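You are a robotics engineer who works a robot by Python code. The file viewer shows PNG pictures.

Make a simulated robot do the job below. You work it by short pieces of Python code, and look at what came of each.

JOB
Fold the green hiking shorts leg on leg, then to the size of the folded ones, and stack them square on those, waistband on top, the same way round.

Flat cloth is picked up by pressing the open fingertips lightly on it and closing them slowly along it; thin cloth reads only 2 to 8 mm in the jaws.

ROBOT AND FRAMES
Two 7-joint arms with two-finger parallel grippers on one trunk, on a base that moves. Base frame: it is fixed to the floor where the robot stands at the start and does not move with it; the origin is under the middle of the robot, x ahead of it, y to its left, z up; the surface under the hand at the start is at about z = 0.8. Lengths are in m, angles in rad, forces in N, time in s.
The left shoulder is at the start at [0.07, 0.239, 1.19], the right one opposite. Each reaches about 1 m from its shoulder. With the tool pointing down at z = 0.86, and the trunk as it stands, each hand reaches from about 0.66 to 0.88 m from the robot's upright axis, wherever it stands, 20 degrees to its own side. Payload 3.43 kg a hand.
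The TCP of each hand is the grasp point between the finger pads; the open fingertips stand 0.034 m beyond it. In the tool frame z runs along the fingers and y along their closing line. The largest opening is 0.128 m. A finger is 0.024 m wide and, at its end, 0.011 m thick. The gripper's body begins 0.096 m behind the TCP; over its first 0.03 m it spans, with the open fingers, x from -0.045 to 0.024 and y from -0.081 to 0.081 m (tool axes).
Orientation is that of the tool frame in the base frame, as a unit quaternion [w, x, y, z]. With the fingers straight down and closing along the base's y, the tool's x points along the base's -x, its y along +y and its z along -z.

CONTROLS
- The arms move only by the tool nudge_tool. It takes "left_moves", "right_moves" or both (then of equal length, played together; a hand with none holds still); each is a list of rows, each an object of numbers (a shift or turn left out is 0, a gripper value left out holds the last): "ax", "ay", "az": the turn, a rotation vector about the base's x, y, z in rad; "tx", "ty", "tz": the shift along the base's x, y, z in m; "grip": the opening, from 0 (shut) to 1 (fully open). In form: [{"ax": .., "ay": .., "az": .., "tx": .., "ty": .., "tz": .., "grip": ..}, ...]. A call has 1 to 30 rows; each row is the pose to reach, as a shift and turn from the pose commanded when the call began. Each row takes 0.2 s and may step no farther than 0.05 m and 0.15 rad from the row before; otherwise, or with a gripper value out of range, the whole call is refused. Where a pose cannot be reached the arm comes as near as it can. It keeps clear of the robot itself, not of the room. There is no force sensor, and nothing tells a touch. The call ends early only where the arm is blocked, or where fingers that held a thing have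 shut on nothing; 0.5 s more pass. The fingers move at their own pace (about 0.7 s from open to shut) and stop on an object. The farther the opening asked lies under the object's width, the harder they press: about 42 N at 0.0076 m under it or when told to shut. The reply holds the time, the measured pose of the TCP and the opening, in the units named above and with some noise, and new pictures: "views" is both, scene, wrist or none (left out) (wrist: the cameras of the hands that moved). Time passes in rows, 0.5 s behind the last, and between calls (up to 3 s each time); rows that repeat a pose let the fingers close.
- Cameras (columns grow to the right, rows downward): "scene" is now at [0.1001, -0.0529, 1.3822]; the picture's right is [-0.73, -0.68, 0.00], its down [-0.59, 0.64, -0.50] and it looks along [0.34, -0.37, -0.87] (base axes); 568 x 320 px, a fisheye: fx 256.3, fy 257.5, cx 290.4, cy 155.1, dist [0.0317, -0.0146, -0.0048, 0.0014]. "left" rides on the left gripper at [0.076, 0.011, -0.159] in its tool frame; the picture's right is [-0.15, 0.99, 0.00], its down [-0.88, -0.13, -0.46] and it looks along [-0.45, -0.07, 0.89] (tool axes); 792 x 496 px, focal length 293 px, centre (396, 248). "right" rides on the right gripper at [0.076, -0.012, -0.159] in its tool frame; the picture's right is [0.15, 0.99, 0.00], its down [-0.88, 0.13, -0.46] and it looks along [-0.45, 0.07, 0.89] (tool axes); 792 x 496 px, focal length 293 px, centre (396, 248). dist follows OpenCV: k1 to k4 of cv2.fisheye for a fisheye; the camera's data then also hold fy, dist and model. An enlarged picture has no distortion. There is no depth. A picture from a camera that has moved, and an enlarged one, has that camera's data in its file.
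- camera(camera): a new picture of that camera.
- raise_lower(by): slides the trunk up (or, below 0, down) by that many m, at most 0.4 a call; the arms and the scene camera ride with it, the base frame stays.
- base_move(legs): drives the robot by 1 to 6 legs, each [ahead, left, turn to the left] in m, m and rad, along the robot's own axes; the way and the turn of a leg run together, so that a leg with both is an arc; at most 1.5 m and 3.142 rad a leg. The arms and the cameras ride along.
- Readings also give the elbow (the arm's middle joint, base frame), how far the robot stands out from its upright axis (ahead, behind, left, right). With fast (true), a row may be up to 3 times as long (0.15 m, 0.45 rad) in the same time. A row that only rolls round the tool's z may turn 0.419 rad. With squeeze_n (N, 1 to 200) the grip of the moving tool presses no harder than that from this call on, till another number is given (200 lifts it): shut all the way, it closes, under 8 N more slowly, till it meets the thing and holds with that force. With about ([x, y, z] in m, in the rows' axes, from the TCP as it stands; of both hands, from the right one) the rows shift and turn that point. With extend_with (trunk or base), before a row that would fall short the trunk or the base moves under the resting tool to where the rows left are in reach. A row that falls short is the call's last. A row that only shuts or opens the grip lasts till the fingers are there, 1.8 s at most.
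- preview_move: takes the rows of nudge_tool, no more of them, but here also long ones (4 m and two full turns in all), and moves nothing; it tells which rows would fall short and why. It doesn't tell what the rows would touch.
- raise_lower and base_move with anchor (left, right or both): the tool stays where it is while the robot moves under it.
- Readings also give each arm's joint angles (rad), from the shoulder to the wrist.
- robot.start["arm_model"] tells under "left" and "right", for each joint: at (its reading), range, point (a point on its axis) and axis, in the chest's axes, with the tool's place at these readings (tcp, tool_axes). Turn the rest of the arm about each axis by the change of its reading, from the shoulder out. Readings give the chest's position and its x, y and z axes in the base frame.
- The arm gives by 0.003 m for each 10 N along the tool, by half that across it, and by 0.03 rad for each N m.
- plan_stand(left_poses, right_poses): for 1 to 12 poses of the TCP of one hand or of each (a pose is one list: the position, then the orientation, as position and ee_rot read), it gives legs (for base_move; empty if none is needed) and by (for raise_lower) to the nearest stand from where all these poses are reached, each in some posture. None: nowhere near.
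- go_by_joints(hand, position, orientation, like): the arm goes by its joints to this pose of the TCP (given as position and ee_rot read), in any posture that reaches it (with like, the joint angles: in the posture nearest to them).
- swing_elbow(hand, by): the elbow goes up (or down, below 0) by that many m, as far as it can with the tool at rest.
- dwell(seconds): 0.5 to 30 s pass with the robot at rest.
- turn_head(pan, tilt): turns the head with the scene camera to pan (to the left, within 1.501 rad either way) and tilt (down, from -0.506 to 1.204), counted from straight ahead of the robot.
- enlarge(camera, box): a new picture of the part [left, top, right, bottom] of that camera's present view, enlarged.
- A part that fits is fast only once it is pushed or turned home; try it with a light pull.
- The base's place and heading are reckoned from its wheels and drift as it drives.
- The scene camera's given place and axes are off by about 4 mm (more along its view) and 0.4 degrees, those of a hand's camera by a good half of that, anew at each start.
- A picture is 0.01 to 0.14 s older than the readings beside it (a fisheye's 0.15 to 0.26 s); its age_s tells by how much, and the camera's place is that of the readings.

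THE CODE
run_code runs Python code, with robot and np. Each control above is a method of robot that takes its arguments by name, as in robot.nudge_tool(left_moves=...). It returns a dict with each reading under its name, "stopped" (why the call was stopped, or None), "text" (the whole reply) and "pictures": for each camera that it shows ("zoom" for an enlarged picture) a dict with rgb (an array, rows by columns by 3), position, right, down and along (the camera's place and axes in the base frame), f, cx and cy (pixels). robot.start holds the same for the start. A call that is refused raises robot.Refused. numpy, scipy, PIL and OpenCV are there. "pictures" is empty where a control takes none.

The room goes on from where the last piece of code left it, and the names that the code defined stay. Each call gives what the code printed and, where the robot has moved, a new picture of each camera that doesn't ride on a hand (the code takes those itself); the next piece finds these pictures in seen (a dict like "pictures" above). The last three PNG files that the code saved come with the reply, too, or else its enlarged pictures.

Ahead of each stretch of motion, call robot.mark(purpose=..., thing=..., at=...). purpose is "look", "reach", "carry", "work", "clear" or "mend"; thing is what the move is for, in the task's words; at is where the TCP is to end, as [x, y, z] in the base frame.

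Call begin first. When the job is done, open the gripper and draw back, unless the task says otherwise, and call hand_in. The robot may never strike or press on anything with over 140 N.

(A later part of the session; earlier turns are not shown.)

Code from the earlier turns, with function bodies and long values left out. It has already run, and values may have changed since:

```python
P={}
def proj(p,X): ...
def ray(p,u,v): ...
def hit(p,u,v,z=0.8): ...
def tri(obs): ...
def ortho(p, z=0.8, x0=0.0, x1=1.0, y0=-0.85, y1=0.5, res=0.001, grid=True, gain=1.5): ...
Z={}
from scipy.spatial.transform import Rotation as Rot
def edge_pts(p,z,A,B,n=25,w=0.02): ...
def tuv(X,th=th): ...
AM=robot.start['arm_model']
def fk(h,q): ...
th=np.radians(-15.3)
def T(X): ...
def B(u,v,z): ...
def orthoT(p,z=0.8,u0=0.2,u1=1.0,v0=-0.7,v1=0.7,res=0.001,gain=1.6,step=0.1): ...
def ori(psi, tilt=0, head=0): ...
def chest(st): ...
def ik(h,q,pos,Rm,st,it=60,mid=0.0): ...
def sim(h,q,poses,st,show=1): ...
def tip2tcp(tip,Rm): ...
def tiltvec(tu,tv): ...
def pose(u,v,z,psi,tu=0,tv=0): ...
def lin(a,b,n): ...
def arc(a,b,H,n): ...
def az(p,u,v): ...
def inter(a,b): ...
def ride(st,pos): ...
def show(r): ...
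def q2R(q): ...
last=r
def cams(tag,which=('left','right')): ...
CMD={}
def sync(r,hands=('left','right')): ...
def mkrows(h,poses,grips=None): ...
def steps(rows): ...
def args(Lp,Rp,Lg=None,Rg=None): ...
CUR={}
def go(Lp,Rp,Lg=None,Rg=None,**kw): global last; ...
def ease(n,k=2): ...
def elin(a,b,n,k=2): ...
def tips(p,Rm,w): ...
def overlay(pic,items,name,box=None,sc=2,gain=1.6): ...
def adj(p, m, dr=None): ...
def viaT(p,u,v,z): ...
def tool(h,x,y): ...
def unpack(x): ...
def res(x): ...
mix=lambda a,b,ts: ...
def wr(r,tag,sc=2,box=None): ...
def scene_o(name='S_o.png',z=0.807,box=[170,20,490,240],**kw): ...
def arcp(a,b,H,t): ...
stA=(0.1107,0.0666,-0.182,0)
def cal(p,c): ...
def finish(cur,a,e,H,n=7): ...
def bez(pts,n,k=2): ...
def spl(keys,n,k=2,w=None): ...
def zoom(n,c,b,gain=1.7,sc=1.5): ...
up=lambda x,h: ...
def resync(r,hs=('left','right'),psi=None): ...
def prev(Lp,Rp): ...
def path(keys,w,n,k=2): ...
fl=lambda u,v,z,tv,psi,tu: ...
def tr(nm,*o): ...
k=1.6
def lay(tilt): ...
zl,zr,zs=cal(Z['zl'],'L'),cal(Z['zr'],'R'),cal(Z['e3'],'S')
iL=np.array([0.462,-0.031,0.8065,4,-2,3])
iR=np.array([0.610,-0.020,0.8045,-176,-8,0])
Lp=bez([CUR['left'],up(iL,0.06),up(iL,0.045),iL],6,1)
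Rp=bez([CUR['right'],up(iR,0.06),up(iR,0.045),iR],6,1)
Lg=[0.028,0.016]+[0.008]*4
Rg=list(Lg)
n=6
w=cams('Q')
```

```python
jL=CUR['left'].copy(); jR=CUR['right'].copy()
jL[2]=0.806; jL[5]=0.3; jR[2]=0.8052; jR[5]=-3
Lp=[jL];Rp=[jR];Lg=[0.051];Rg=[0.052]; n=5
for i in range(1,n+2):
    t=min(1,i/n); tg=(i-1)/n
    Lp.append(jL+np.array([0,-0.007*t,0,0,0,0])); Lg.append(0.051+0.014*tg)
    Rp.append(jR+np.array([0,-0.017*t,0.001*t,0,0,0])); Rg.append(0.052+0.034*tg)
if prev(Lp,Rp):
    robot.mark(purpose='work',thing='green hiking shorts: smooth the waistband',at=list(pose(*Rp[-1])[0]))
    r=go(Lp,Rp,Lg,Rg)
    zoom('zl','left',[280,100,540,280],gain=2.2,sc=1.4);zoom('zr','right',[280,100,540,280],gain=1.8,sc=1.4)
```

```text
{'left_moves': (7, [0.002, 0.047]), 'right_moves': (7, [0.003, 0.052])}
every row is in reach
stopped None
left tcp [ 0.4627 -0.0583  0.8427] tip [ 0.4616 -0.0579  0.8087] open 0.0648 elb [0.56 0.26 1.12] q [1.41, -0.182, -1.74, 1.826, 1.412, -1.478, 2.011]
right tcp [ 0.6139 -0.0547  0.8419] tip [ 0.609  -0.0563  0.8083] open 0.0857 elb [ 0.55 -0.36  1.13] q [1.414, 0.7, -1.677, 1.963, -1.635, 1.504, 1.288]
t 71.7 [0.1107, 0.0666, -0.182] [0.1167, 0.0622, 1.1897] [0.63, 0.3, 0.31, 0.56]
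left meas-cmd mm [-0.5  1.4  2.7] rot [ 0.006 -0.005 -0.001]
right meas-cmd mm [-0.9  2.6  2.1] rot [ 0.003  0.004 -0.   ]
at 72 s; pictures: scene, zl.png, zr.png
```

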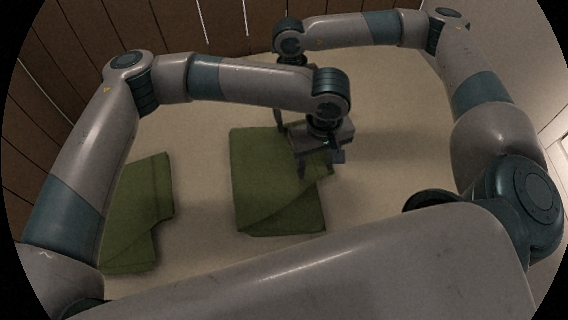

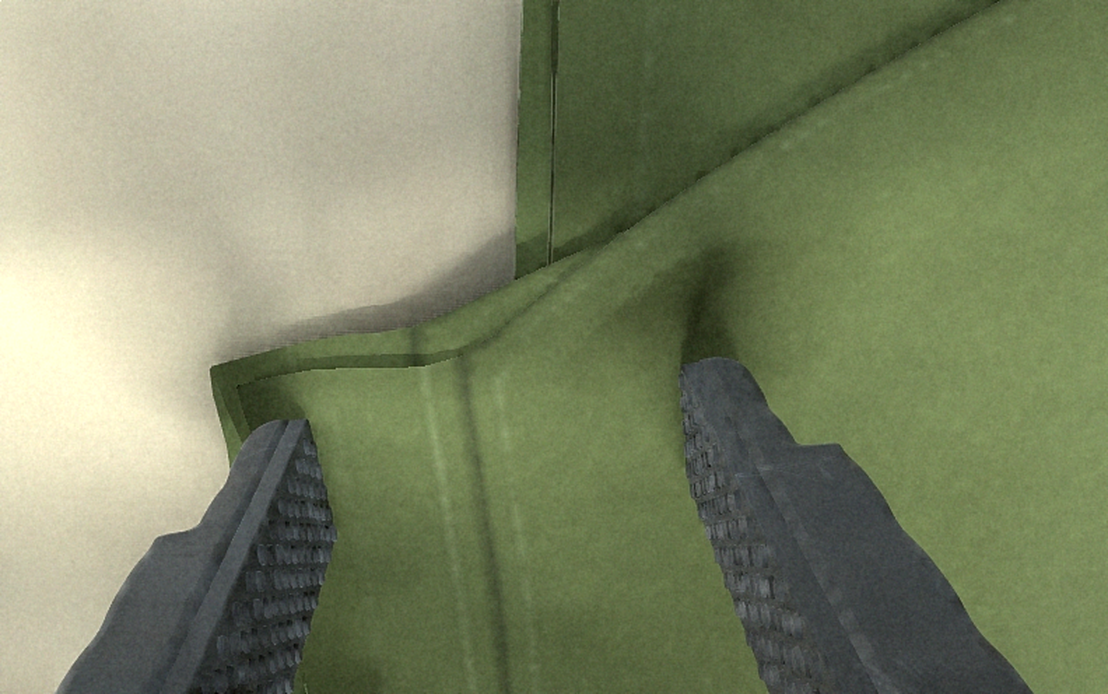

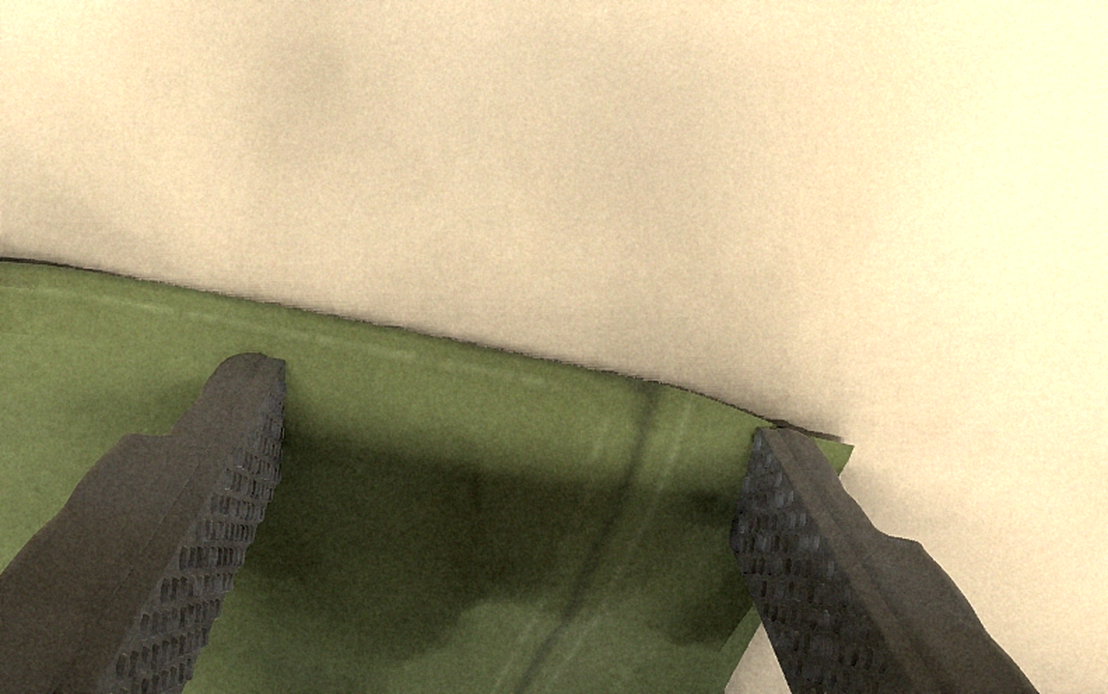

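```python
def carry_keys(tv_end=-38,tu=(0,0),tv_pick=-48):
    # (uL,vL,uR,vR,z,yaw,tv)
    K=[(0.387,0.20,0.602,0.183,0.86,-4.5,tv_pick),(0.385,0.125,0.60,0.108,0.815,-4.5,tv_pick),(0.375,0.17,0.59,0.16,0.95,-2,-32),
       (0.36,0.26,0.575,0.268,1.07,2,-20),(0.353,0.30,0.568,0.314,1.07,3.7,-18),(0.346,0.41,0.561,0.424,0.96,3.7,-28),(0.339,0.53,0.553,0.544,0.85,3.7,tv_end),(0.338,0.575,0.55,0.59,0.89,3.7,tv_end+14)]
    return [[k[0],k[1],k[4],k[5],tu[0],k[6]] for k in K],[[k[2],k[3],k[4],-180+k[5],tu[1],k[6]] for k in K]
def dense(K,m=3):
    out=[]
    for a,b in zip(K[:-1],K[1:]): out+=lin(a,b,m)
    return out
def stand(u,v,hd,lift=0):
    p=B(u,v,0); return (p[0],p[1],np.radians(hd)+th,lift)
def ridepose(x,s0,s1):
    p,Rm=pose(*x); Rz=Rot.from_rotvec([0,0,s1[2]-s0[2]]); tip=p+0.034*Rm[:,2]
    tip=np.array([s1[0],s1[1],s1[3]-s0[3]])+Rz.apply(tip-[s0[0],s0[1],0]); d=s1[2]-s0[2]
    c,s=np.cos(d),np.sin(d); return np.r_[T(tip),x[3]+np.degrees(d),c*x[4]-s*x[5],s*x[4]+c*x[5]]
hL=np.array([0.45,-0.05,0.89,4,-2,-10]);hR=np.array([0.62,-0.05,0.89,-176,-6,-10])
q0={'left':sim('left',last['left_joint angles'],[pose(*hL)],stA,0)[0][0],'right':sim('right',last['right_joint angles'],[pose(*hR)],stA,0)[0][0]}
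def evalst(u,v,hd,lift,verbose=0,**kw):
    st=stand(u,v,hd,lift); KL,KR=carry_keys(**kw); res={}
    for h,K,x0 in (('left',KL,hL),('right',KR,hR)):
        o=sim(h,q0[h],[pose(*x) for x in dense([ridepose(x0,stA,st)]+K)],st,verbose)
        c,Rc=chest(st); rg=np.array(AM[h]['range'])
        W=np.array([(p[5]-c)@Rc for q,e,p in o]); E=np.array([T(p[3]) for q,e,p in o]); Q=np.array([q for q,e,p in o])
        mg=np.minimum(Q-rg[:,0],rg[:,1]-Q).min(0)
        res[h]=(round(max(e for q,e,p in o),3),round(E[:,1].max(),2),round(min([w[0] for w in W if abs(w[1])<0.27]+[1]),2),mg[[1,3,5,6]].round(2).tolist())
    return res
import time;t0=time.time()
for u,v,hd,lift in [(0.09,0.25,30,0),(0.09,0.25,30,0.12),(0.06,0.28,30,0),(0.09,0.2,38,0),(0.09,0.2,38,0.12),(0.12,0.18,42,0.1),(0.06,0.24,38,0.1),(0.06,0.3,25,0.15)]:
    print((u,v,hd,lift),evalst(u,v,hd,lift))
print(time.time()-t0)
```

```text
(0.09, 0.25, 30, 0) {'left': (np.float64(0.0), np.float64(0.9), np.float64(0.27), [0.31, 0.02, 0.5, 1.13]), 'right': (np.float64(0.0), np.float64(0.38), np.float64(0.46), [0.2, 0.24, 0.0, 0.92])}
(0.09, 0.25, 30, 0.12) {'left': (np.float64(0.0), np.float64(0.9), np.float64(0.28), [0.37, 0.04, 0.56, 1.14]), 'right': (np.float64(0.0), np.float64(0.4), np.float64(0.46), [0.12, 0.29, 0.12, 0.98])}
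(0.06, 0.28, 30, 0) {'left': (np.float64(0.0), np.float64(0.92), np.float64(0.29), [0.24, 0.1, 0.49, 1.14]), 'right': (np.float64(0.0), np.float64(0.39), np.float64(0.47), [0.29, 0.27, 0.0, 1.03])}
(0.09, 0.2, 38, 0) {'left': (np.float64(0.0), np.float64(0.84), np.float64(0.29), [0.34, 0.14, 0.49, 1.21]), 'right': (np.float64(0.0), np.float64(0.38), np.float64(0.45), [0.26, 0.23, 0.03, 0.86])}
(0.09, 0.2, 38, 0.12) {'left': (np.float64(0.0), np.float64(0.84), np.float64(0.29), [0.39, 0.13, 0.61, 1.23]), 'right': (np.float64(0.0), np.float64(0.4), np.float64(0.45), [0.17, 0.29, 0.14, 0.89])}
(0.12, 0.18, 42, 0.1) {'left': (np.float64(0.0), np.float64(0.82), np.float64(0.28), [0.4, 0.09, 0.59, 1.24]), 'right': (np.float64(0.0), np.float64(0.39), np.float64(0.43), [0.24, 0.2, 0.14, 0.75])}
(0.06, 0.24, 38, 0.1) {'left': (np.float64(0.0), np.float64(0.87), np.float64(0.29), [0.28, 0.22, 0.58, 1.23]), 'right': (np.float64(0.0), np.float64(0.4), np.float64(0.46), [0.33, 0.27, 0.12, 1.0])}
(0.06, 0.3, 25, 0.15) {'left': (np.float64(0.0), np.float64(0.94), np.float64(0.29), [0.33, 0.1, 0.56, 1.09]), 'right': (np.float64(0.0), np.float64(0.41), np.float64(0.48), [0.13, 0.36, 0.15, 1.13])}
0.29681825637817383
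at 72 s; pictures: none, as the robot has not moved
```

```python
def fmt(r): return {h:[float(v[0]),float(v[1]),float(v[2]),v[3]] for h,v in r.items()}
for u,v,hd,lift in [(0.11,0.15,45,0),(0.11,0.15,45,0.1),(0.12,0.14,50,0),(0.12,0.14,50,0.1),(0.13,0.12,55,0),(0.13,0.12,48,0),(0.10,0.16,50,0),(0.14,0.12,45,0)]:
    print((u,v,hd,lift),fmt(evalst(u,v,hd,lift)))
evalst(0.12,0.14,48,0,verbose=3)
print(T(np.array([0.1107,0.0666,0])))
```

```text
(0.11, 0.15, 45, 0) {'left': [0.0, 0.78, 0.3, [0.38, 0.2, 0.44, 1.27]], 'right': [0.0, 0.38, 0.44, [0.29, 0.2, 0.04, 0.74]]}
(0.11, 0.15, 45, 0.1) {'left': [0.0, 0.78, 0.3, [0.43, 0.16, 0.61, 1.29]], 'right': [0.0, 0.39, 0.44, [0.2, 0.25, 0.13, 0.76]]}
(0.12, 0.14, 50, 0) {'left': [0.0, 0.76, 0.29, [0.35, 0.24, 0.41, 1.3]], 'right': [0.0, 0.39, 0.42, [0.4, 0.14, 0.05, 0.67]]}
(0.12, 0.14, 50, 0.1) {'left': [0.0, 0.76, 0.29, [0.39, 0.19, 0.6, 1.32]], 'right': [0.0, 0.39, 0.42, [0.33, 0.19, 0.14, 0.7]]}
(0.13, 0.12, 55, 0) {'left': [0.0, 0.73, 0.3, [0.34, 0.27, 0.37, 1.34]], 'right': [0.0, 0.39, 0.41, [0.48, 0.1, 0.06, 0.6]]}
(0.13, 0.12, 48, 0) {'left': [0.0, 0.75, 0.3, [0.44, 0.19, 0.41, 1.3]], 'right': [0.0, 0.38, 0.44, [0.27, 0.19, 0.03, 0.65]]}
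(0.1, 0.16, 50, 0) {'left': [0.0, 0.78, 0.29, [0.29, 0.29, 0.42, 1.3]], 'right': [0.0, 0.39, 0.43, [0.47, 0.14, 0.06, 0.74]]}
(0.14, 0.12, 45, 0) {'left': [0.0, 0.76, 0.3, [0.48, 0.12, 0.43, 1.27]], 'right': [0.0, 0.38, 0.44, [0.16, 0.21, 0.01, 0.64]]}
0 tcp [0.448 0.267 0.912] err 0.000 q [ 1.37  0.04 -1.56  2.09  1.47 -1.29  1.71] elb [0.28 0.66 1.1 ] wr [0.43 0.35 1.13]
3 tcp [0.386 0.2   0.868] err 0.000 q [ 1.07  0.18 -1.59  2.14  1.51 -1.01  0.93] elb [0.21 0.66 0.98] wr [0.39 0.38 1.03]
6 tcp [0.382 0.163 0.885] err 0.000 q [ 1.11  0.05 -1.6   2.19  1.39 -1.08  1.17] elb [0.25 0.63 1.  ] wr [0.38 0.32 1.06]
9 tcp [0.37  0.216 1.02 ] err 0.000 q [ 1.46 -0.   -1.36  2.29  1.69 -1.32  1.44] elb [0.3  0.65 1.15] wr [0.37 0.33 1.23]
12 tcp [0.358 0.285 1.102] err 0.000 q [ 1.66  0.1  -1.2   2.26  1.95 -1.47  1.43] elb [0.27 0.68 1.24] wr [0.36 0.36 1.32]
15 tcp [0.351 0.349 1.065] err 0.000 q [ 1.54  0.28 -1.22  2.29  1.91 -1.5   1.28] elb [0.2  0.72 1.19] wr [0.35 0.43 1.28]
18 tcp [0.344 0.468 0.952] err 0.000 q [ 1.23  0.61 -1.25  2.15  1.83 -1.48  0.74] elb [0.06 0.76 1.08] wr [0.34 0.59 1.15]
21 tcp [0.339 0.564 0.892] err 0.000 q [ 1.14  0.72 -1.25  1.92  1.83 -1.52  0.38] elb [0.01 0.76 1.05] wr [0.34 0.69 1.09]
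23 tcp [0.338 0.589 0.921] err 0.000 q [ 1.23  0.72 -1.26  1.96  1.76 -1.59  0.45] elb [0.01 0.77 1.09] wr [0.34 0.68 1.14]
0 tcp [0.603 0.34  0.911] err 0.000 q [ 1.55  0.65 -1.72  1.98 -1.44  1.78  1.66] elb [0.76 0.14 1.18] wr [0.6  0.43 1.13]
3 tcp [0.601 0.183 0.868] err 0.000 q [ 1.48  0.77 -1.95  2.09 -1.36  1.91  2.3 ] elb [0.77 0.09 1.15] wr [0.6  0.36 1.03]
6 tcp [0.597 0.148 0.885] err 0.000 q [ 1.52  0.89 -1.93  2.25 -1.4   1.87  2.32] elb [0.77 0.04 1.16] wr [0.6  0.31 1.06]
9 tcp [0.585 0.212 1.02 ] err 0.000 q [ 1.78  0.88 -1.71  2.31 -1.14  1.88  2.3 ] elb [0.77 0.04 1.25] wr [0.59 0.32 1.23]
12 tcp [0.573 0.295 1.102] err 0.000 q [ 1.9   0.75 -1.58  2.14 -1.04  1.88  2.23] elb [0.76 0.09 1.3 ] wr [0.57 0.37 1.32]
15 tcp [0.566 0.363 1.065] err 0.000 q [ 1.82  0.59 -1.63  1.98 -1.12  1.86  2.19] elb [0.74 0.16 1.28] wr [0.57 0.45 1.28]
18 tcp [0.558 0.482 0.952] err 0.000 q [ 1.62  0.25 -1.75  1.48 -1.24  1.89  2.01] elb [0.68 0.29 1.21] wr [0.56 0.6  1.15]
21 tcp [0.552 0.578 0.892] err 0.000 q [ 1.52 -0.04 -1.81  0.93 -1.33  1.91  1.74] elb [0.59 0.38 1.16] wr [0.55 0.71 1.09]
23 tcp [0.55  0.604 0.921] err 0.000 q [ 1.58  0.   -1.76  1.02 -1.35  1.82  1.79] elb [0.61 0.37 1.19] wr [0.55 0.7  1.14]
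[0.08920256 0.09345027 0.        ]
at 72 s; pictures: none, as the robot has not moved
```

```python
cL,cR=CUR['left'].copy(),CUR['right'].copy()
hL=np.array([0.445,-0.06,0.89,-12,-2,-6]);hR=np.array([0.615,-0.07,0.89,-192,-7,-6])
Lp=bez([cL,up(cL,0.06),hL],5,1);Rp=bez([cR,up(cR,0.06),hR],5,1)
stC=stand(0.115,0.145,47)
d=np.array(stC[:2])-stA[:2]; turn=stC[2]-stA[2]; mid=stA[2]+turn/2
leg=[float(d@[np.cos(mid),np.sin(mid)]),float(d@[-np.sin(mid),np.cos(mid)]),float(turn)]; print(leg,ridepose(hL,stA,stC).round(3),ridepose(hR,stA,stC).round(3))
if prev(Lp,Rp):
    robot.mark(purpose='reach',thing='folded green hiking shorts, fold edge',at=list(B(0.385,0.14,0.84)))
    r=go(Lp,Rp,[None,0.06,0.05,0.042,0.042],[None,0.07,0.055,0.042,0.042])
    r=robot.base_move(legs=[leg]); last=r; show(r); print(r['text'][-200:])
    resync(last)
    w=cams('R'); wr({'pictures':w},'R',sc=1.6)
    zoom('e3','scene',[150,40,480,280],sc=2)
```

```text
[0.04574539946406727, 0.035074789703663505, 0.7352693728822024] [ 0.482  0.27   0.89  30.128  2.541 -5.791] [   0.615    0.376    0.89  -149.872   -1.167   -9.145]
{'left_moves': (5, [0.026, 0.113]), 'right_moves': (5, [0.026, 0.108])}
every row is in reach
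stopped None
left tcp [ 0.4456 -0.0561  0.9255] tip [ 0.4445 -0.0595  0.8917] open 0.0423 elb [0.57 0.29 1.16] q [1.497, -0.127, -1.595, 1.981, 1.48, -1.482, 1.819]
right tcp [ 0.6181 -0.065   0.9241] tip [ 0.6139 -0.0684  0.8905] open 0.0417 elb [ 0.55 -0.36  1.18] q [1.553, 0.709, -1.634, 2.007, -1.517, 1.63, 1.593]
t 73.3 [0.1107, 0.0666, -0.182] [0.1168, 0.0619, 1.1902] [0.63, 0.3, 0.3, 0.57]
left meas-cmd mm [-0.6  0.3  1.7] rot [ 0.006 -0.002  0.003]
right meas-cmd mm [-1.1  1.4  0.5] rot [0.005 0.001 0.002]
stopped None
left tcp [0.4767 0.2744 0.9255] tip [0.4782 0.2711 0.8917] open 0.0423 elb [0.33 0.61 1.16] q [1.497, -0.129, -1.595, 1.979, 1.482, -1.482, 1.819]
right tcp [0.6094 0.3853 0.9248] tip [0.6087 0.3799 0.8912] open 0.0417 elb [0.76 0.12 1.18] q [1.553, 0.71, -1.634, 2.009, -1.517, 1.632, 1.595]
t 75.7 [0.1491, 0.1055, 0.566] [0.1551, 0.1075, 1.1903] [0.63, 0.3, 0.3, 0.57]
6]
stands out: [0.63, 0.3, 0.3, 0.57]
chest position: [0.1551, 0.1075, 1.1903]
chest axes: [[0.8434, 0.5373, -0.0038], [-0.5373, 0.8434, 0.0021], [0.0044, 0.0002, 1.0]]
head pan, tilt: [-0.351, 1.052]
left [ 0.4792  0.2701  0.8905 31.1869  2.5033 -5.5379]
right [   0.6097    0.3789    0.89   -149.0248   -1.2592   -9.0168]
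at 76 s; pictures: scene, left.png, right.png, e3.png
```

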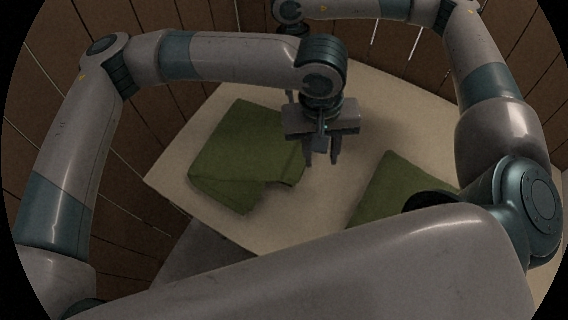

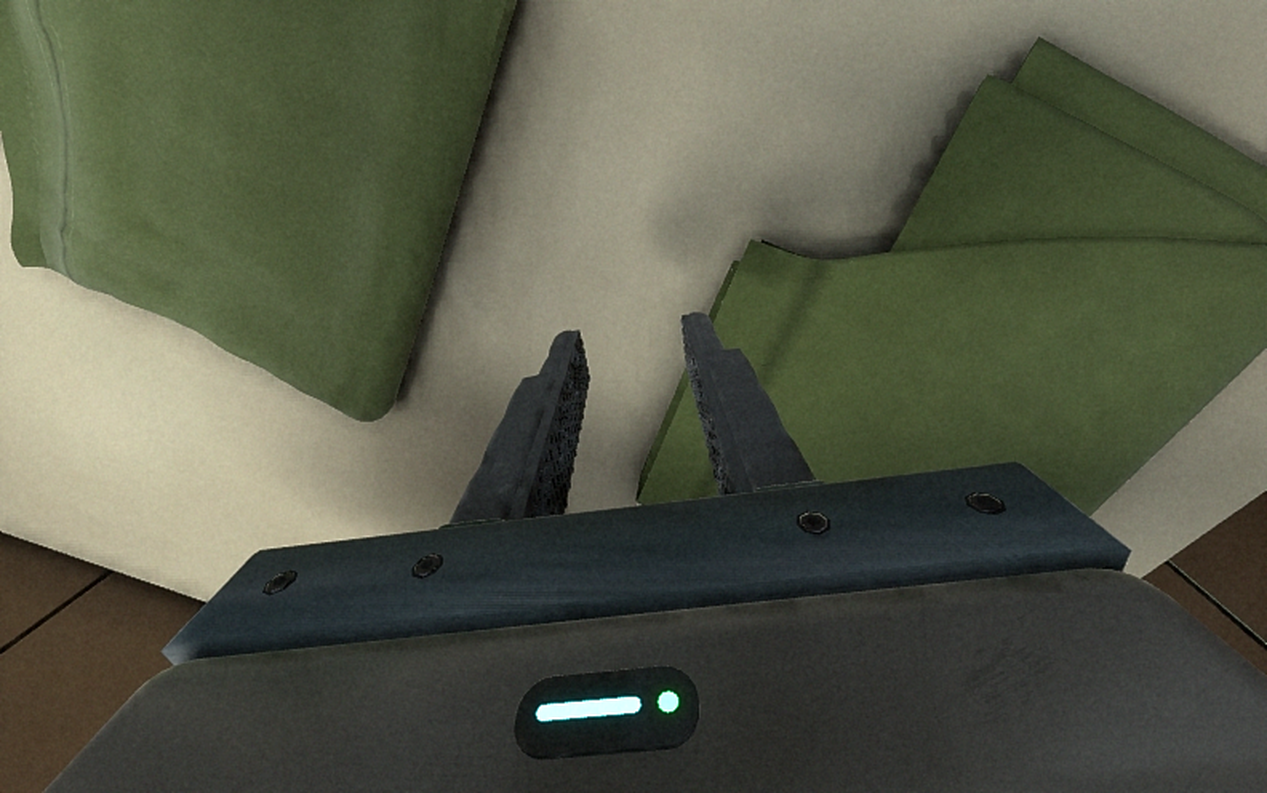

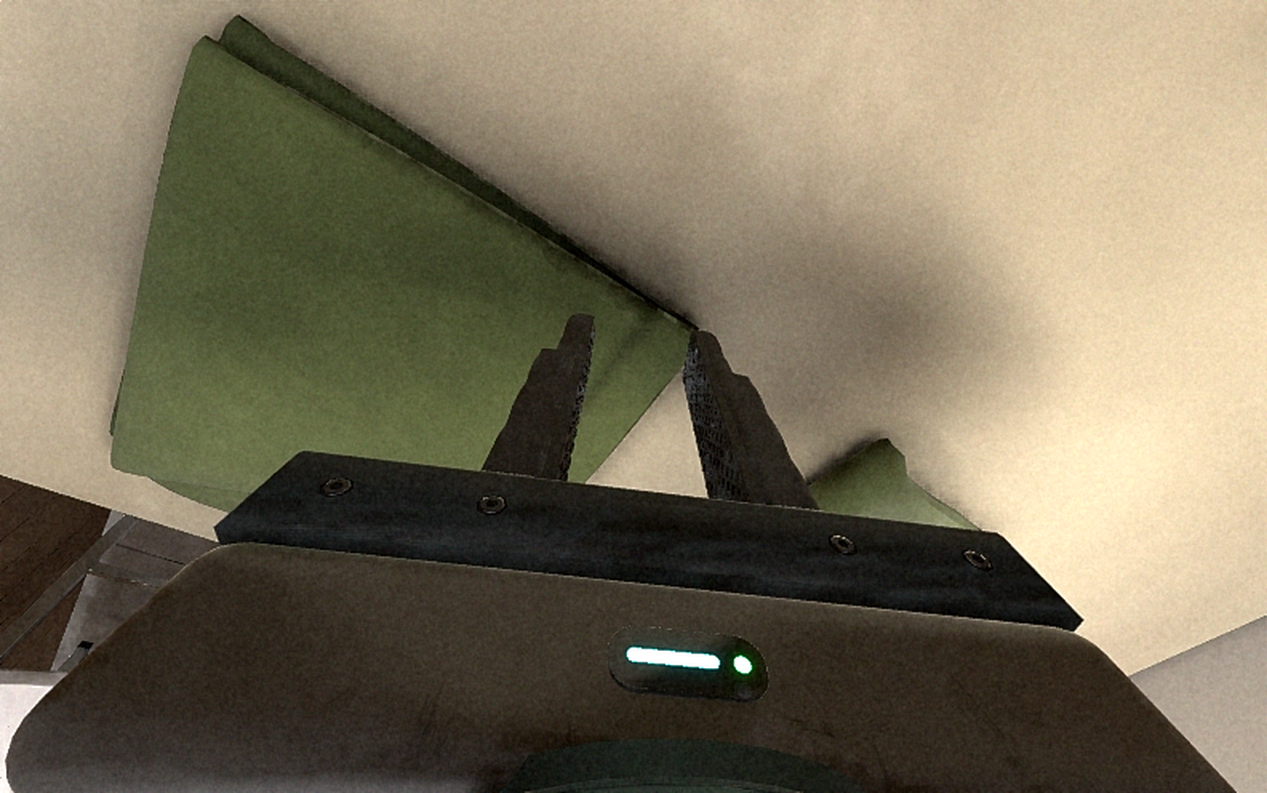

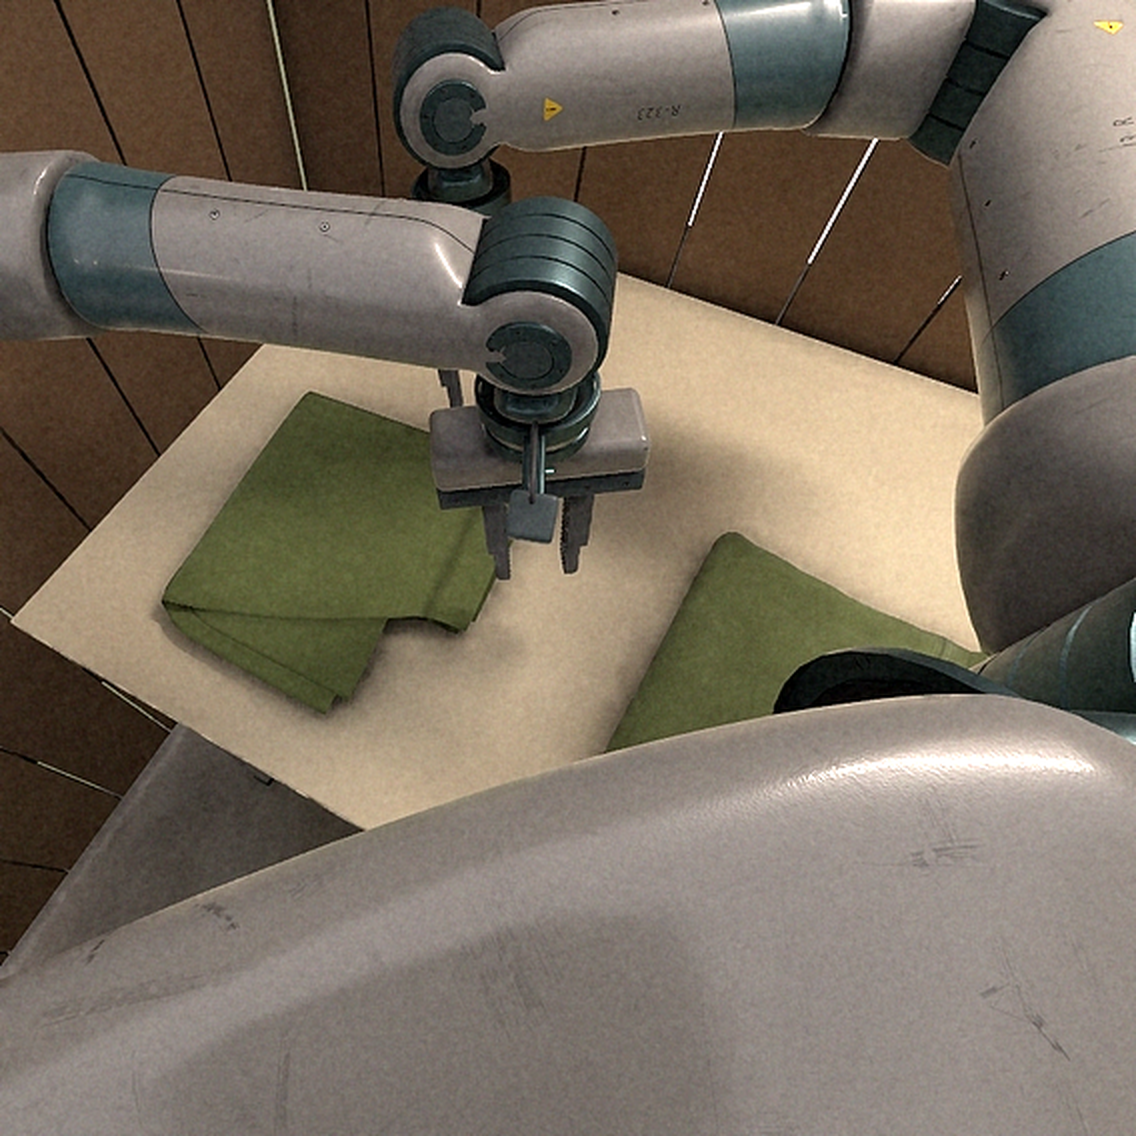

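```python
RL,RR,RS=cal(P['Rleft'],'L'),cal(P['Rright'],'R'),cal(Z['e3'],'S')
tr('ref waist near',(RL,752/k,240/k),(RS,472/2,627/2))
tr('ref hem top',(RL,988/k,75/k),(RS,351/2,701/2))
tr('ref hem low',(RL,1039/k,38/k),(RS,329/2,713/2))
tr('ref fold far',(RR,204/k,37/k),(RS,309/2,392/2))
tr('ref fold near',(RR,113/k,467/k),(RS,162/2,602/2))
tr('ref waist far',(RR,694/k,331/k),(RL,638/k,500/k))
tr('my fold far',(RL,378/k,421/k),(RS,728/2,532/2))
print('table corner',T(hit(RS,11/2,622/2,0.797)))
orthoT(RL,z=0.808,u0=0.27,u1=0.72,v0=-0.15,v1=0.45,res=0.0005,step=0.05).save('L_o.png')
stC=(0.1491,0.1055,0.566,0)
preL=np.array([0.388,0.152,0.865,-4.5,0,-12]); preR=np.array([0.600,0.136,0.865,-184.5,0,-12])
prev(elin(CUR['left'],preL,9),elin(CUR['right'],preR,9))
```

```text
ref waist near [0.4254 0.304  0.8335] [[-2.3, -1.3], [-1.0, -0.7]]
ref hem top [0.3244 0.3668 0.8154] [[-2.1, -1.9], [-0.8, -0.9]]
ref hem low [0.3067 0.3769 0.8163] [[-1.6, -1.4], [-0.6, -0.7]]
ref fold far [0.5886 0.5807 0.8248] [[-2.7, -1.2], [0.5, 0.3]]
ref fold near [0.3207 0.5634 0.8186] [[-0.8, 0.0], [0.3, 0.1]]
ref waist far [0.6148 0.3256 0.8155] [[2.5, 0.3], [2.1, -0.6]]
my fold far [0.644  0.1294 0.8067] [[0.1, -0.5], [0.0, -0.3]]
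table corner [0.24345273 0.68757943 0.797     ]
{'left_moves': (9, [0.021, 0.09]), 'right_moves': (9, [0.035, 0.089])}
right hand would fall short: row 9 (row 9: joint 4 at its end (1 is at the shoulder); short by 0.005 m and 0.017 rad; the last pose is in reach with the trunk moved by 0.05 m; with extend_with the robot looks for a place from which the rows are in reach)
at 76 s; pictures: scene, L_o.png
```

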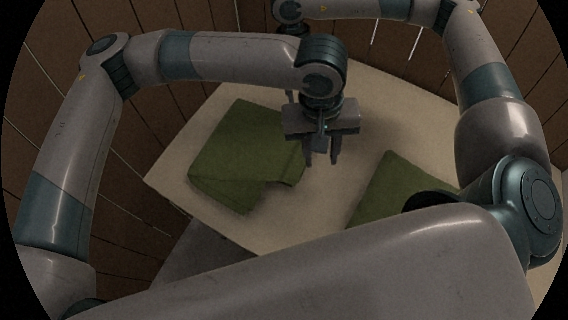

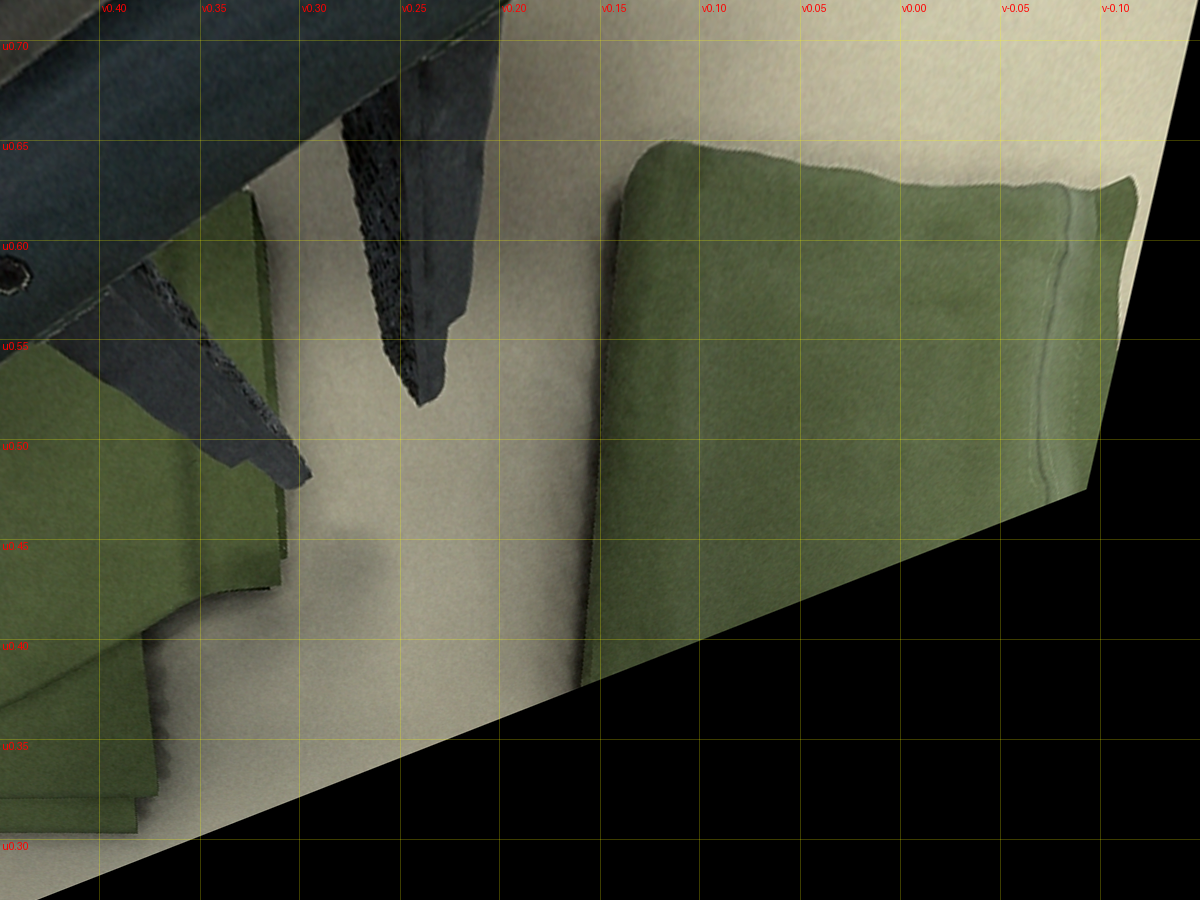

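```python
tuL,tuR=0,-6
preL=np.array([0.388,0.152,0.86,-4.5,tuL,-12]); preR=np.array([0.602,0.136,0.86,-184.5,tuR,-12])
K=[(0.387,0.142,0.602,0.124,0.805,-4.5,-12),(0.387,0.127,0.602,0.109,0.807,-4.5,-28),(0.382,0.15,0.597,0.136,0.88,-3.5,-28),(0.372,0.2,0.587,0.195,0.98,-1,-22),
   (0.36,0.26,0.575,0.268,1.07,2,-15),(0.353,0.30,0.568,0.314,1.07,3.7,-15),(0.346,0.41,0.561,0.424,0.96,3.7,-28),(0.339,0.53,0.553,0.544,0.85,3.7,-40),(0.338,0.575,0.55,0.59,0.89,3.7,-26)]
KL=[[a[0],a[1],a[4],a[5],tuL,a[6]] for a in K];KR=[[a[2],a[3],a[4],-180+a[5],tuR,a[6]] for a in K]
Lp,Rp=elin(CUR['left'],preL,9),elin(CUR['right'],preR,9)
prev(Lp+dense([preL]+KL,2),Rp+dense([preR]+KR,2))
o=sim('left',last['left_joint angles'],[pose(*x) for x in Lp+dense([preL]+KL,2)],stC,2)
```

```text
{'left_moves': (27, [0.085, 0.142]), 'right_moves': (27, [0.085, 0.142])}
every row is in reach
0 tcp [0.473 0.268 0.923] err 0.000 q [ 1.49 -0.13 -1.6   1.97  1.48 -1.48  1.79] elb [0.33 0.6  1.16] wr [0.46 0.29 1.16]
2 tcp [0.452 0.241 0.915] err 0.000 q [ 1.47 -0.16 -1.61  2.02  1.47 -1.46  1.72] elb [0.34 0.59 1.15] wr [0.44 0.27 1.15]
4 tcp [0.426 0.208 0.907] err 0.000 q [ 1.44 -0.21 -1.64  2.07  1.44 -1.43  1.64] elb [0.35 0.58 1.14] wr [0.42 0.25 1.14]
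6 tcp [0.401 0.175 0.898] err 0.000 q [ 1.42 -0.26 -1.67  2.12  1.41 -1.41  1.56] elb [0.36 0.56 1.12] wr [0.4  0.22 1.13]
8 tcp [0.388 0.159 0.893] err 0.000 q [ 1.4  -0.28 -1.68  2.14  1.39 -1.39  1.52] elb [0.36 0.55 1.12] wr [0.39 0.21 1.12]
10 tcp [0.387 0.149 0.838] err 0.000 q [ 1.32 -0.3  -1.81  2.09  1.28 -1.34  1.51] elb [0.36 0.53 1.08] wr [0.39 0.2  1.07]
12 tcp [0.387 0.143 0.837] err 0.000 q [ 1.22 -0.13 -1.77  2.12  1.26 -1.15  1.36] elb [0.32 0.58 1.04] wr [0.39 0.25 1.05]
14 tcp [0.382 0.166 0.91 ] err 0.000 q [ 1.33 -0.1  -1.63  2.21  1.41 -1.2   1.4 ] elb [0.32 0.61 1.09] wr [0.38 0.28 1.12]
16 tcp [0.372 0.213 1.012] err 0.000 q [ 1.54 -0.06 -1.42  2.27  1.68 -1.33  1.48] elb [0.31 0.63 1.18] wr [0.37 0.3  1.23]
18 tcp [0.36  0.269 1.103] err 0.000 q [ 1.73  0.03 -1.24  2.24  1.94 -1.47  1.47] elb [0.28 0.65 1.27] wr [0.36 0.33 1.33]
20 tcp [0.353 0.309 1.103] err 0.000 q [ 1.71  0.13 -1.23  2.26  1.96 -1.5   1.42] elb [0.25 0.68 1.26] wr [0.35 0.37 1.33]
22 tcp [0.346 0.426 0.99 ] err 0.000 q [ 1.35  0.51 -1.28  2.23  1.84 -1.46  0.94] elb [0.11 0.76 1.11] wr [0.35 0.54 1.2 ]
24 tcp [0.339 0.552 0.876] err 0.000 q [ 1.1   0.71 -1.27  1.86  1.9  -1.47  0.31] elb [0.01 0.76 1.04] wr [0.34 0.7  1.06]
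26 tcp [0.338 0.59  0.921] err 0.000 q [ 1.25  0.73 -1.29  1.94  1.8  -1.56  0.42] elb [0.01 0.77 1.09] wr [0.34 0.69 1.13]
at 76 s; pictures: scene
```

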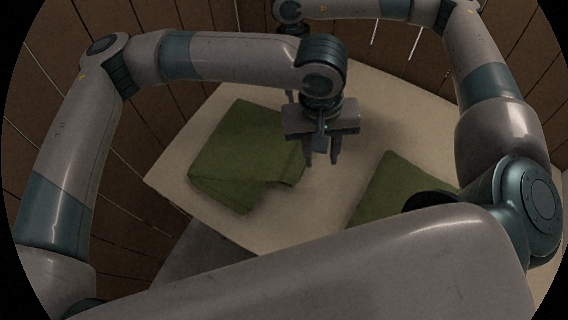

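```python
robot.mark(purpose='reach',thing='folded green hiking shorts, fold edge',at=list(pose(*KL[0])[0]))
r=go(Lp,Rp)
gL=np.array([0.387,0.143,0.805,-4.5,tuL,-12]); gR=np.array([0.602,0.126,0.805,-184.5,tuR,-12])
for h,c,g in (('left','L',gL),('right','R',gR)):
    pic=cal(zoom('z'+h,h,[280,110,520,280]),c)
    it=[(t,(255,0,0)) for t in tips(np.array(last[h+'_position']),q2R(last[h+'_ee_rot']),0.042)]+[(t,(255,255,0)) for t in tips(*pose(*g),0.042)]
    overlay(pic,it,'z'+h+'.png',sc=1.7,gain=2.0)
```

```text
stopped None
left tcp [0.3871 0.1604 0.8945] tip [0.3869 0.1534 0.8612] open 0.0423 elb [0.36 0.55 1.12] q [1.403, -0.286, -1.681, 2.15, 1.396, -1.4, 1.531]
right tcp [0.604  0.1448 0.8942] tip [0.6005 0.1378 0.8611] open 0.0417 elb [ 0.74 -0.12  1.17] q [1.473, 1.276, -1.698, 2.452, -1.58, 1.597, 2.096]
t 78.0 [0.1491, 0.1055, 0.566] [0.1544, 0.1062, 1.1906] [0.55, 0.3, 0.31, 0.71]
left meas-cmd mm [-0.9  1.4  1.2] rot [0.002 0.007 0.001]
right meas-cmd mm [-1.5  1.8  1.1] rot [ 0.    -0.002 -0.   ]
at 78 s; pictures: scene, zleft.png, zright.png
```

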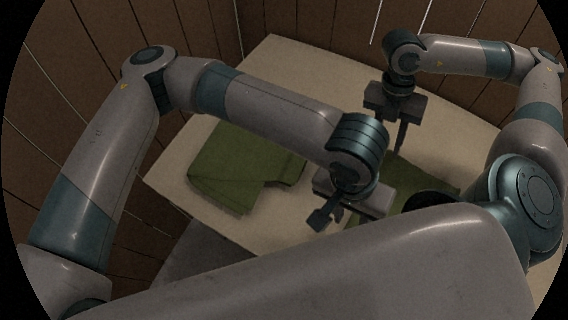

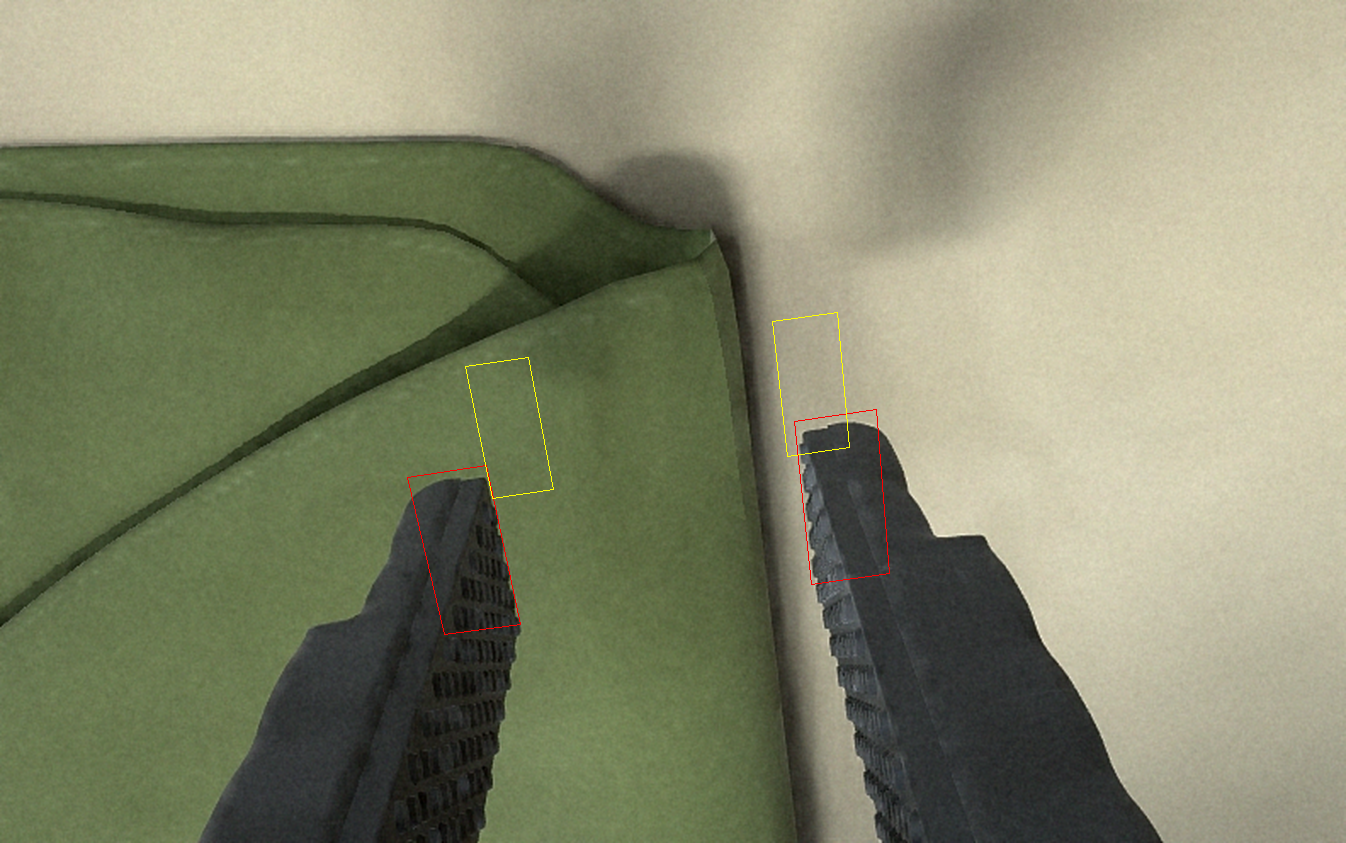

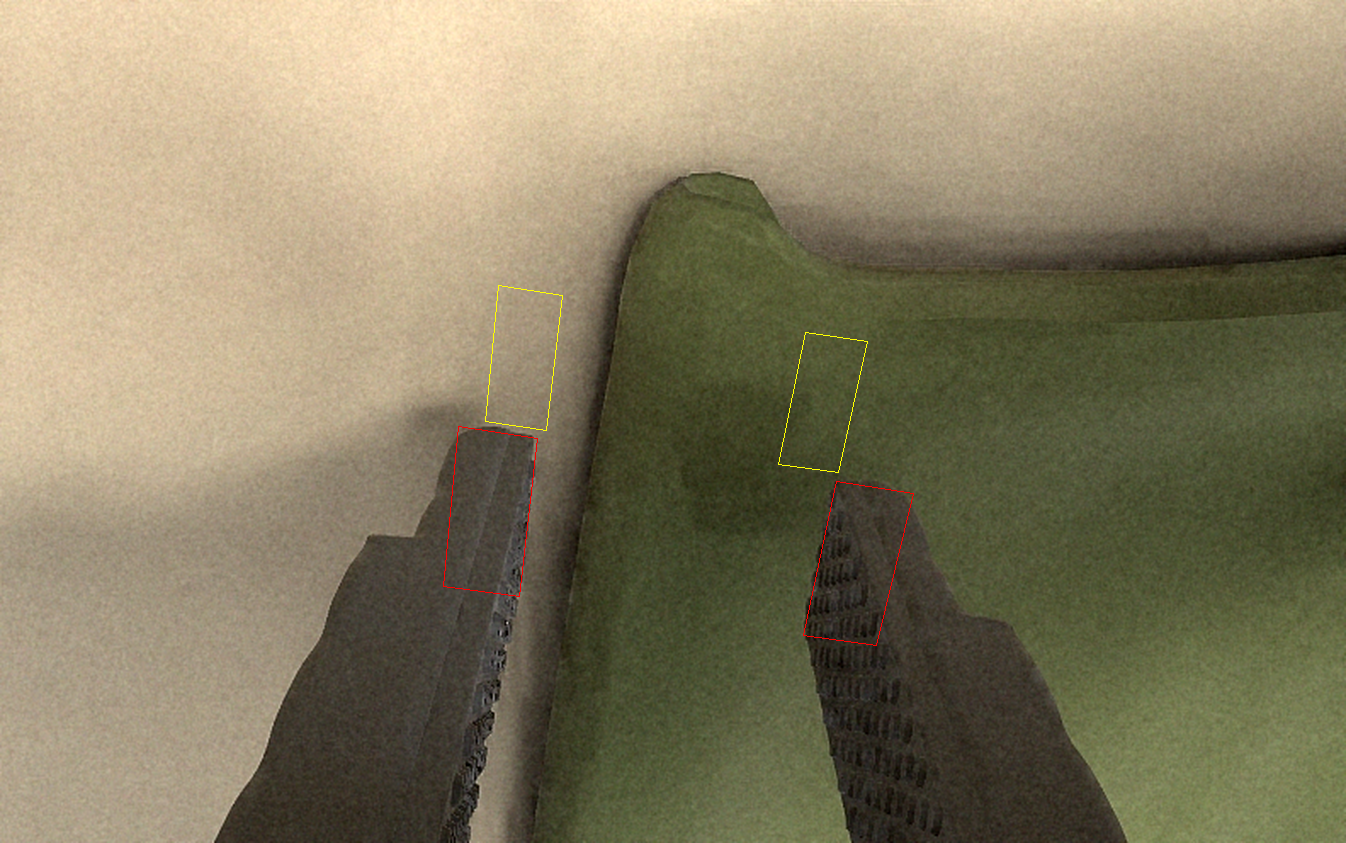

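```python
gL=np.array([0.399,0.1375,0.8028,-4.5,tuL,-10]); gR=np.array([0.602,0.1205,0.804,-184.5,tuR,-10])
robot.mark(purpose='reach',thing='folded green hiking shorts, fold edge',at=list(pose(*gL)[0]))
ts=[0.3,0.65,0.9,1.0]
Lp,Rp=mix(CUR['left'],gL,ts),mix(CUR['right'],gR,ts)
n=6; L2=[];R2=[];g=[]
for i in range(1,n+4):
    t=min(1,i/n); d=np.array([-0.001*t,-0.014*t,0.001*t,0,0,-12*t**1.6])
    L2.append(gL+d); R2.append(gR+d); g.append(max(0,0.042-0.031*(i-1)/n) if i<n+2 else 0)
if prev(Lp+L2,Rp+R2):
    r=go(Lp,Rp)
    dev=[T(np.array(r[h+'_position'])-CMD[h][0]) for h in('left','right')]
    if all(0.0018<d[2]<0.008 for d in dev):
        robot.mark(purpose='work',thing='folded green hiking shorts: pinch the fold edge',at=list(pose(*L2[-1])[0]))
        r=go(L2,R2,g,g)
    zoom('zl','left',[300,110,500,250],gain=2.4,sc=1.6);zoom('zr','right',[300,110,500,250],gain=2.4,sc=1.6)
```

```text
{'left_moves': (13, [0.021, 0.053]), 'right_moves': (13, [0.02, 0.053])}
every row is in reach
stopped None
left tcp [0.3974 0.1456 0.8388] tip [0.3973 0.1397 0.8053] open 0.0422 elb [0.37 0.52 1.09] q [1.332, -0.335, -1.805, 2.056, 1.295, -1.368, 1.508]
right tcp [0.6037 0.1281 0.8405] tip [0.6002 0.122  0.8072] open 0.0415 elb [ 0.73 -0.14  1.15] q [1.344, 1.318, -1.751, 2.436, -1.751, 1.487, 2.051]
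t 79.2 [0.1491, 0.1055, 0.566] [0.1535, 0.1066, 1.1909] [0.53, 0.3, 0.31, 0.72]
left meas-cmd mm [-1.6  2.2  2.5] rot [-0.001  0.001 -0.002]
right meas-cmd mm [-1.9  1.7  3.2] rot [-0.006 -0.001  0.   ]
stopped stopped in row 6 (left hand): the held thing left the tool; the commanded pose is now the measured one
left tcp [0.3975 0.1392 0.8391] tip [0.3975 0.1265 0.8076] open 0.0155 elb [0.34 0.56 1.06] q [1.255, -0.218, -1.777, 2.093, 1.26, -1.229, 1.417]
right tcp [0.6034 0.1225 0.8398] tip [0.5998 0.1101 0.8083] open 0.016 elb [ 0.75 -0.09  1.15] q [1.377, 1.201, -1.801, 2.375, -1.662, 1.628, 2.115]
t 82.0 [0.1491, 0.1054, 0.566] [0.1543, 0.1068, 1.1903] [0.55, 0.3, 0.31, 0.7]
left meas-cmd mm [-0.5  3.   3.8] rot [ 0.    -0.002 -0.   ]
right meas-cmd mm [-1.1  3.2  3.5] rot [ 0.01   0.001 -0.004]
at 82 s; pictures: scene, zl.png, zr.png
```

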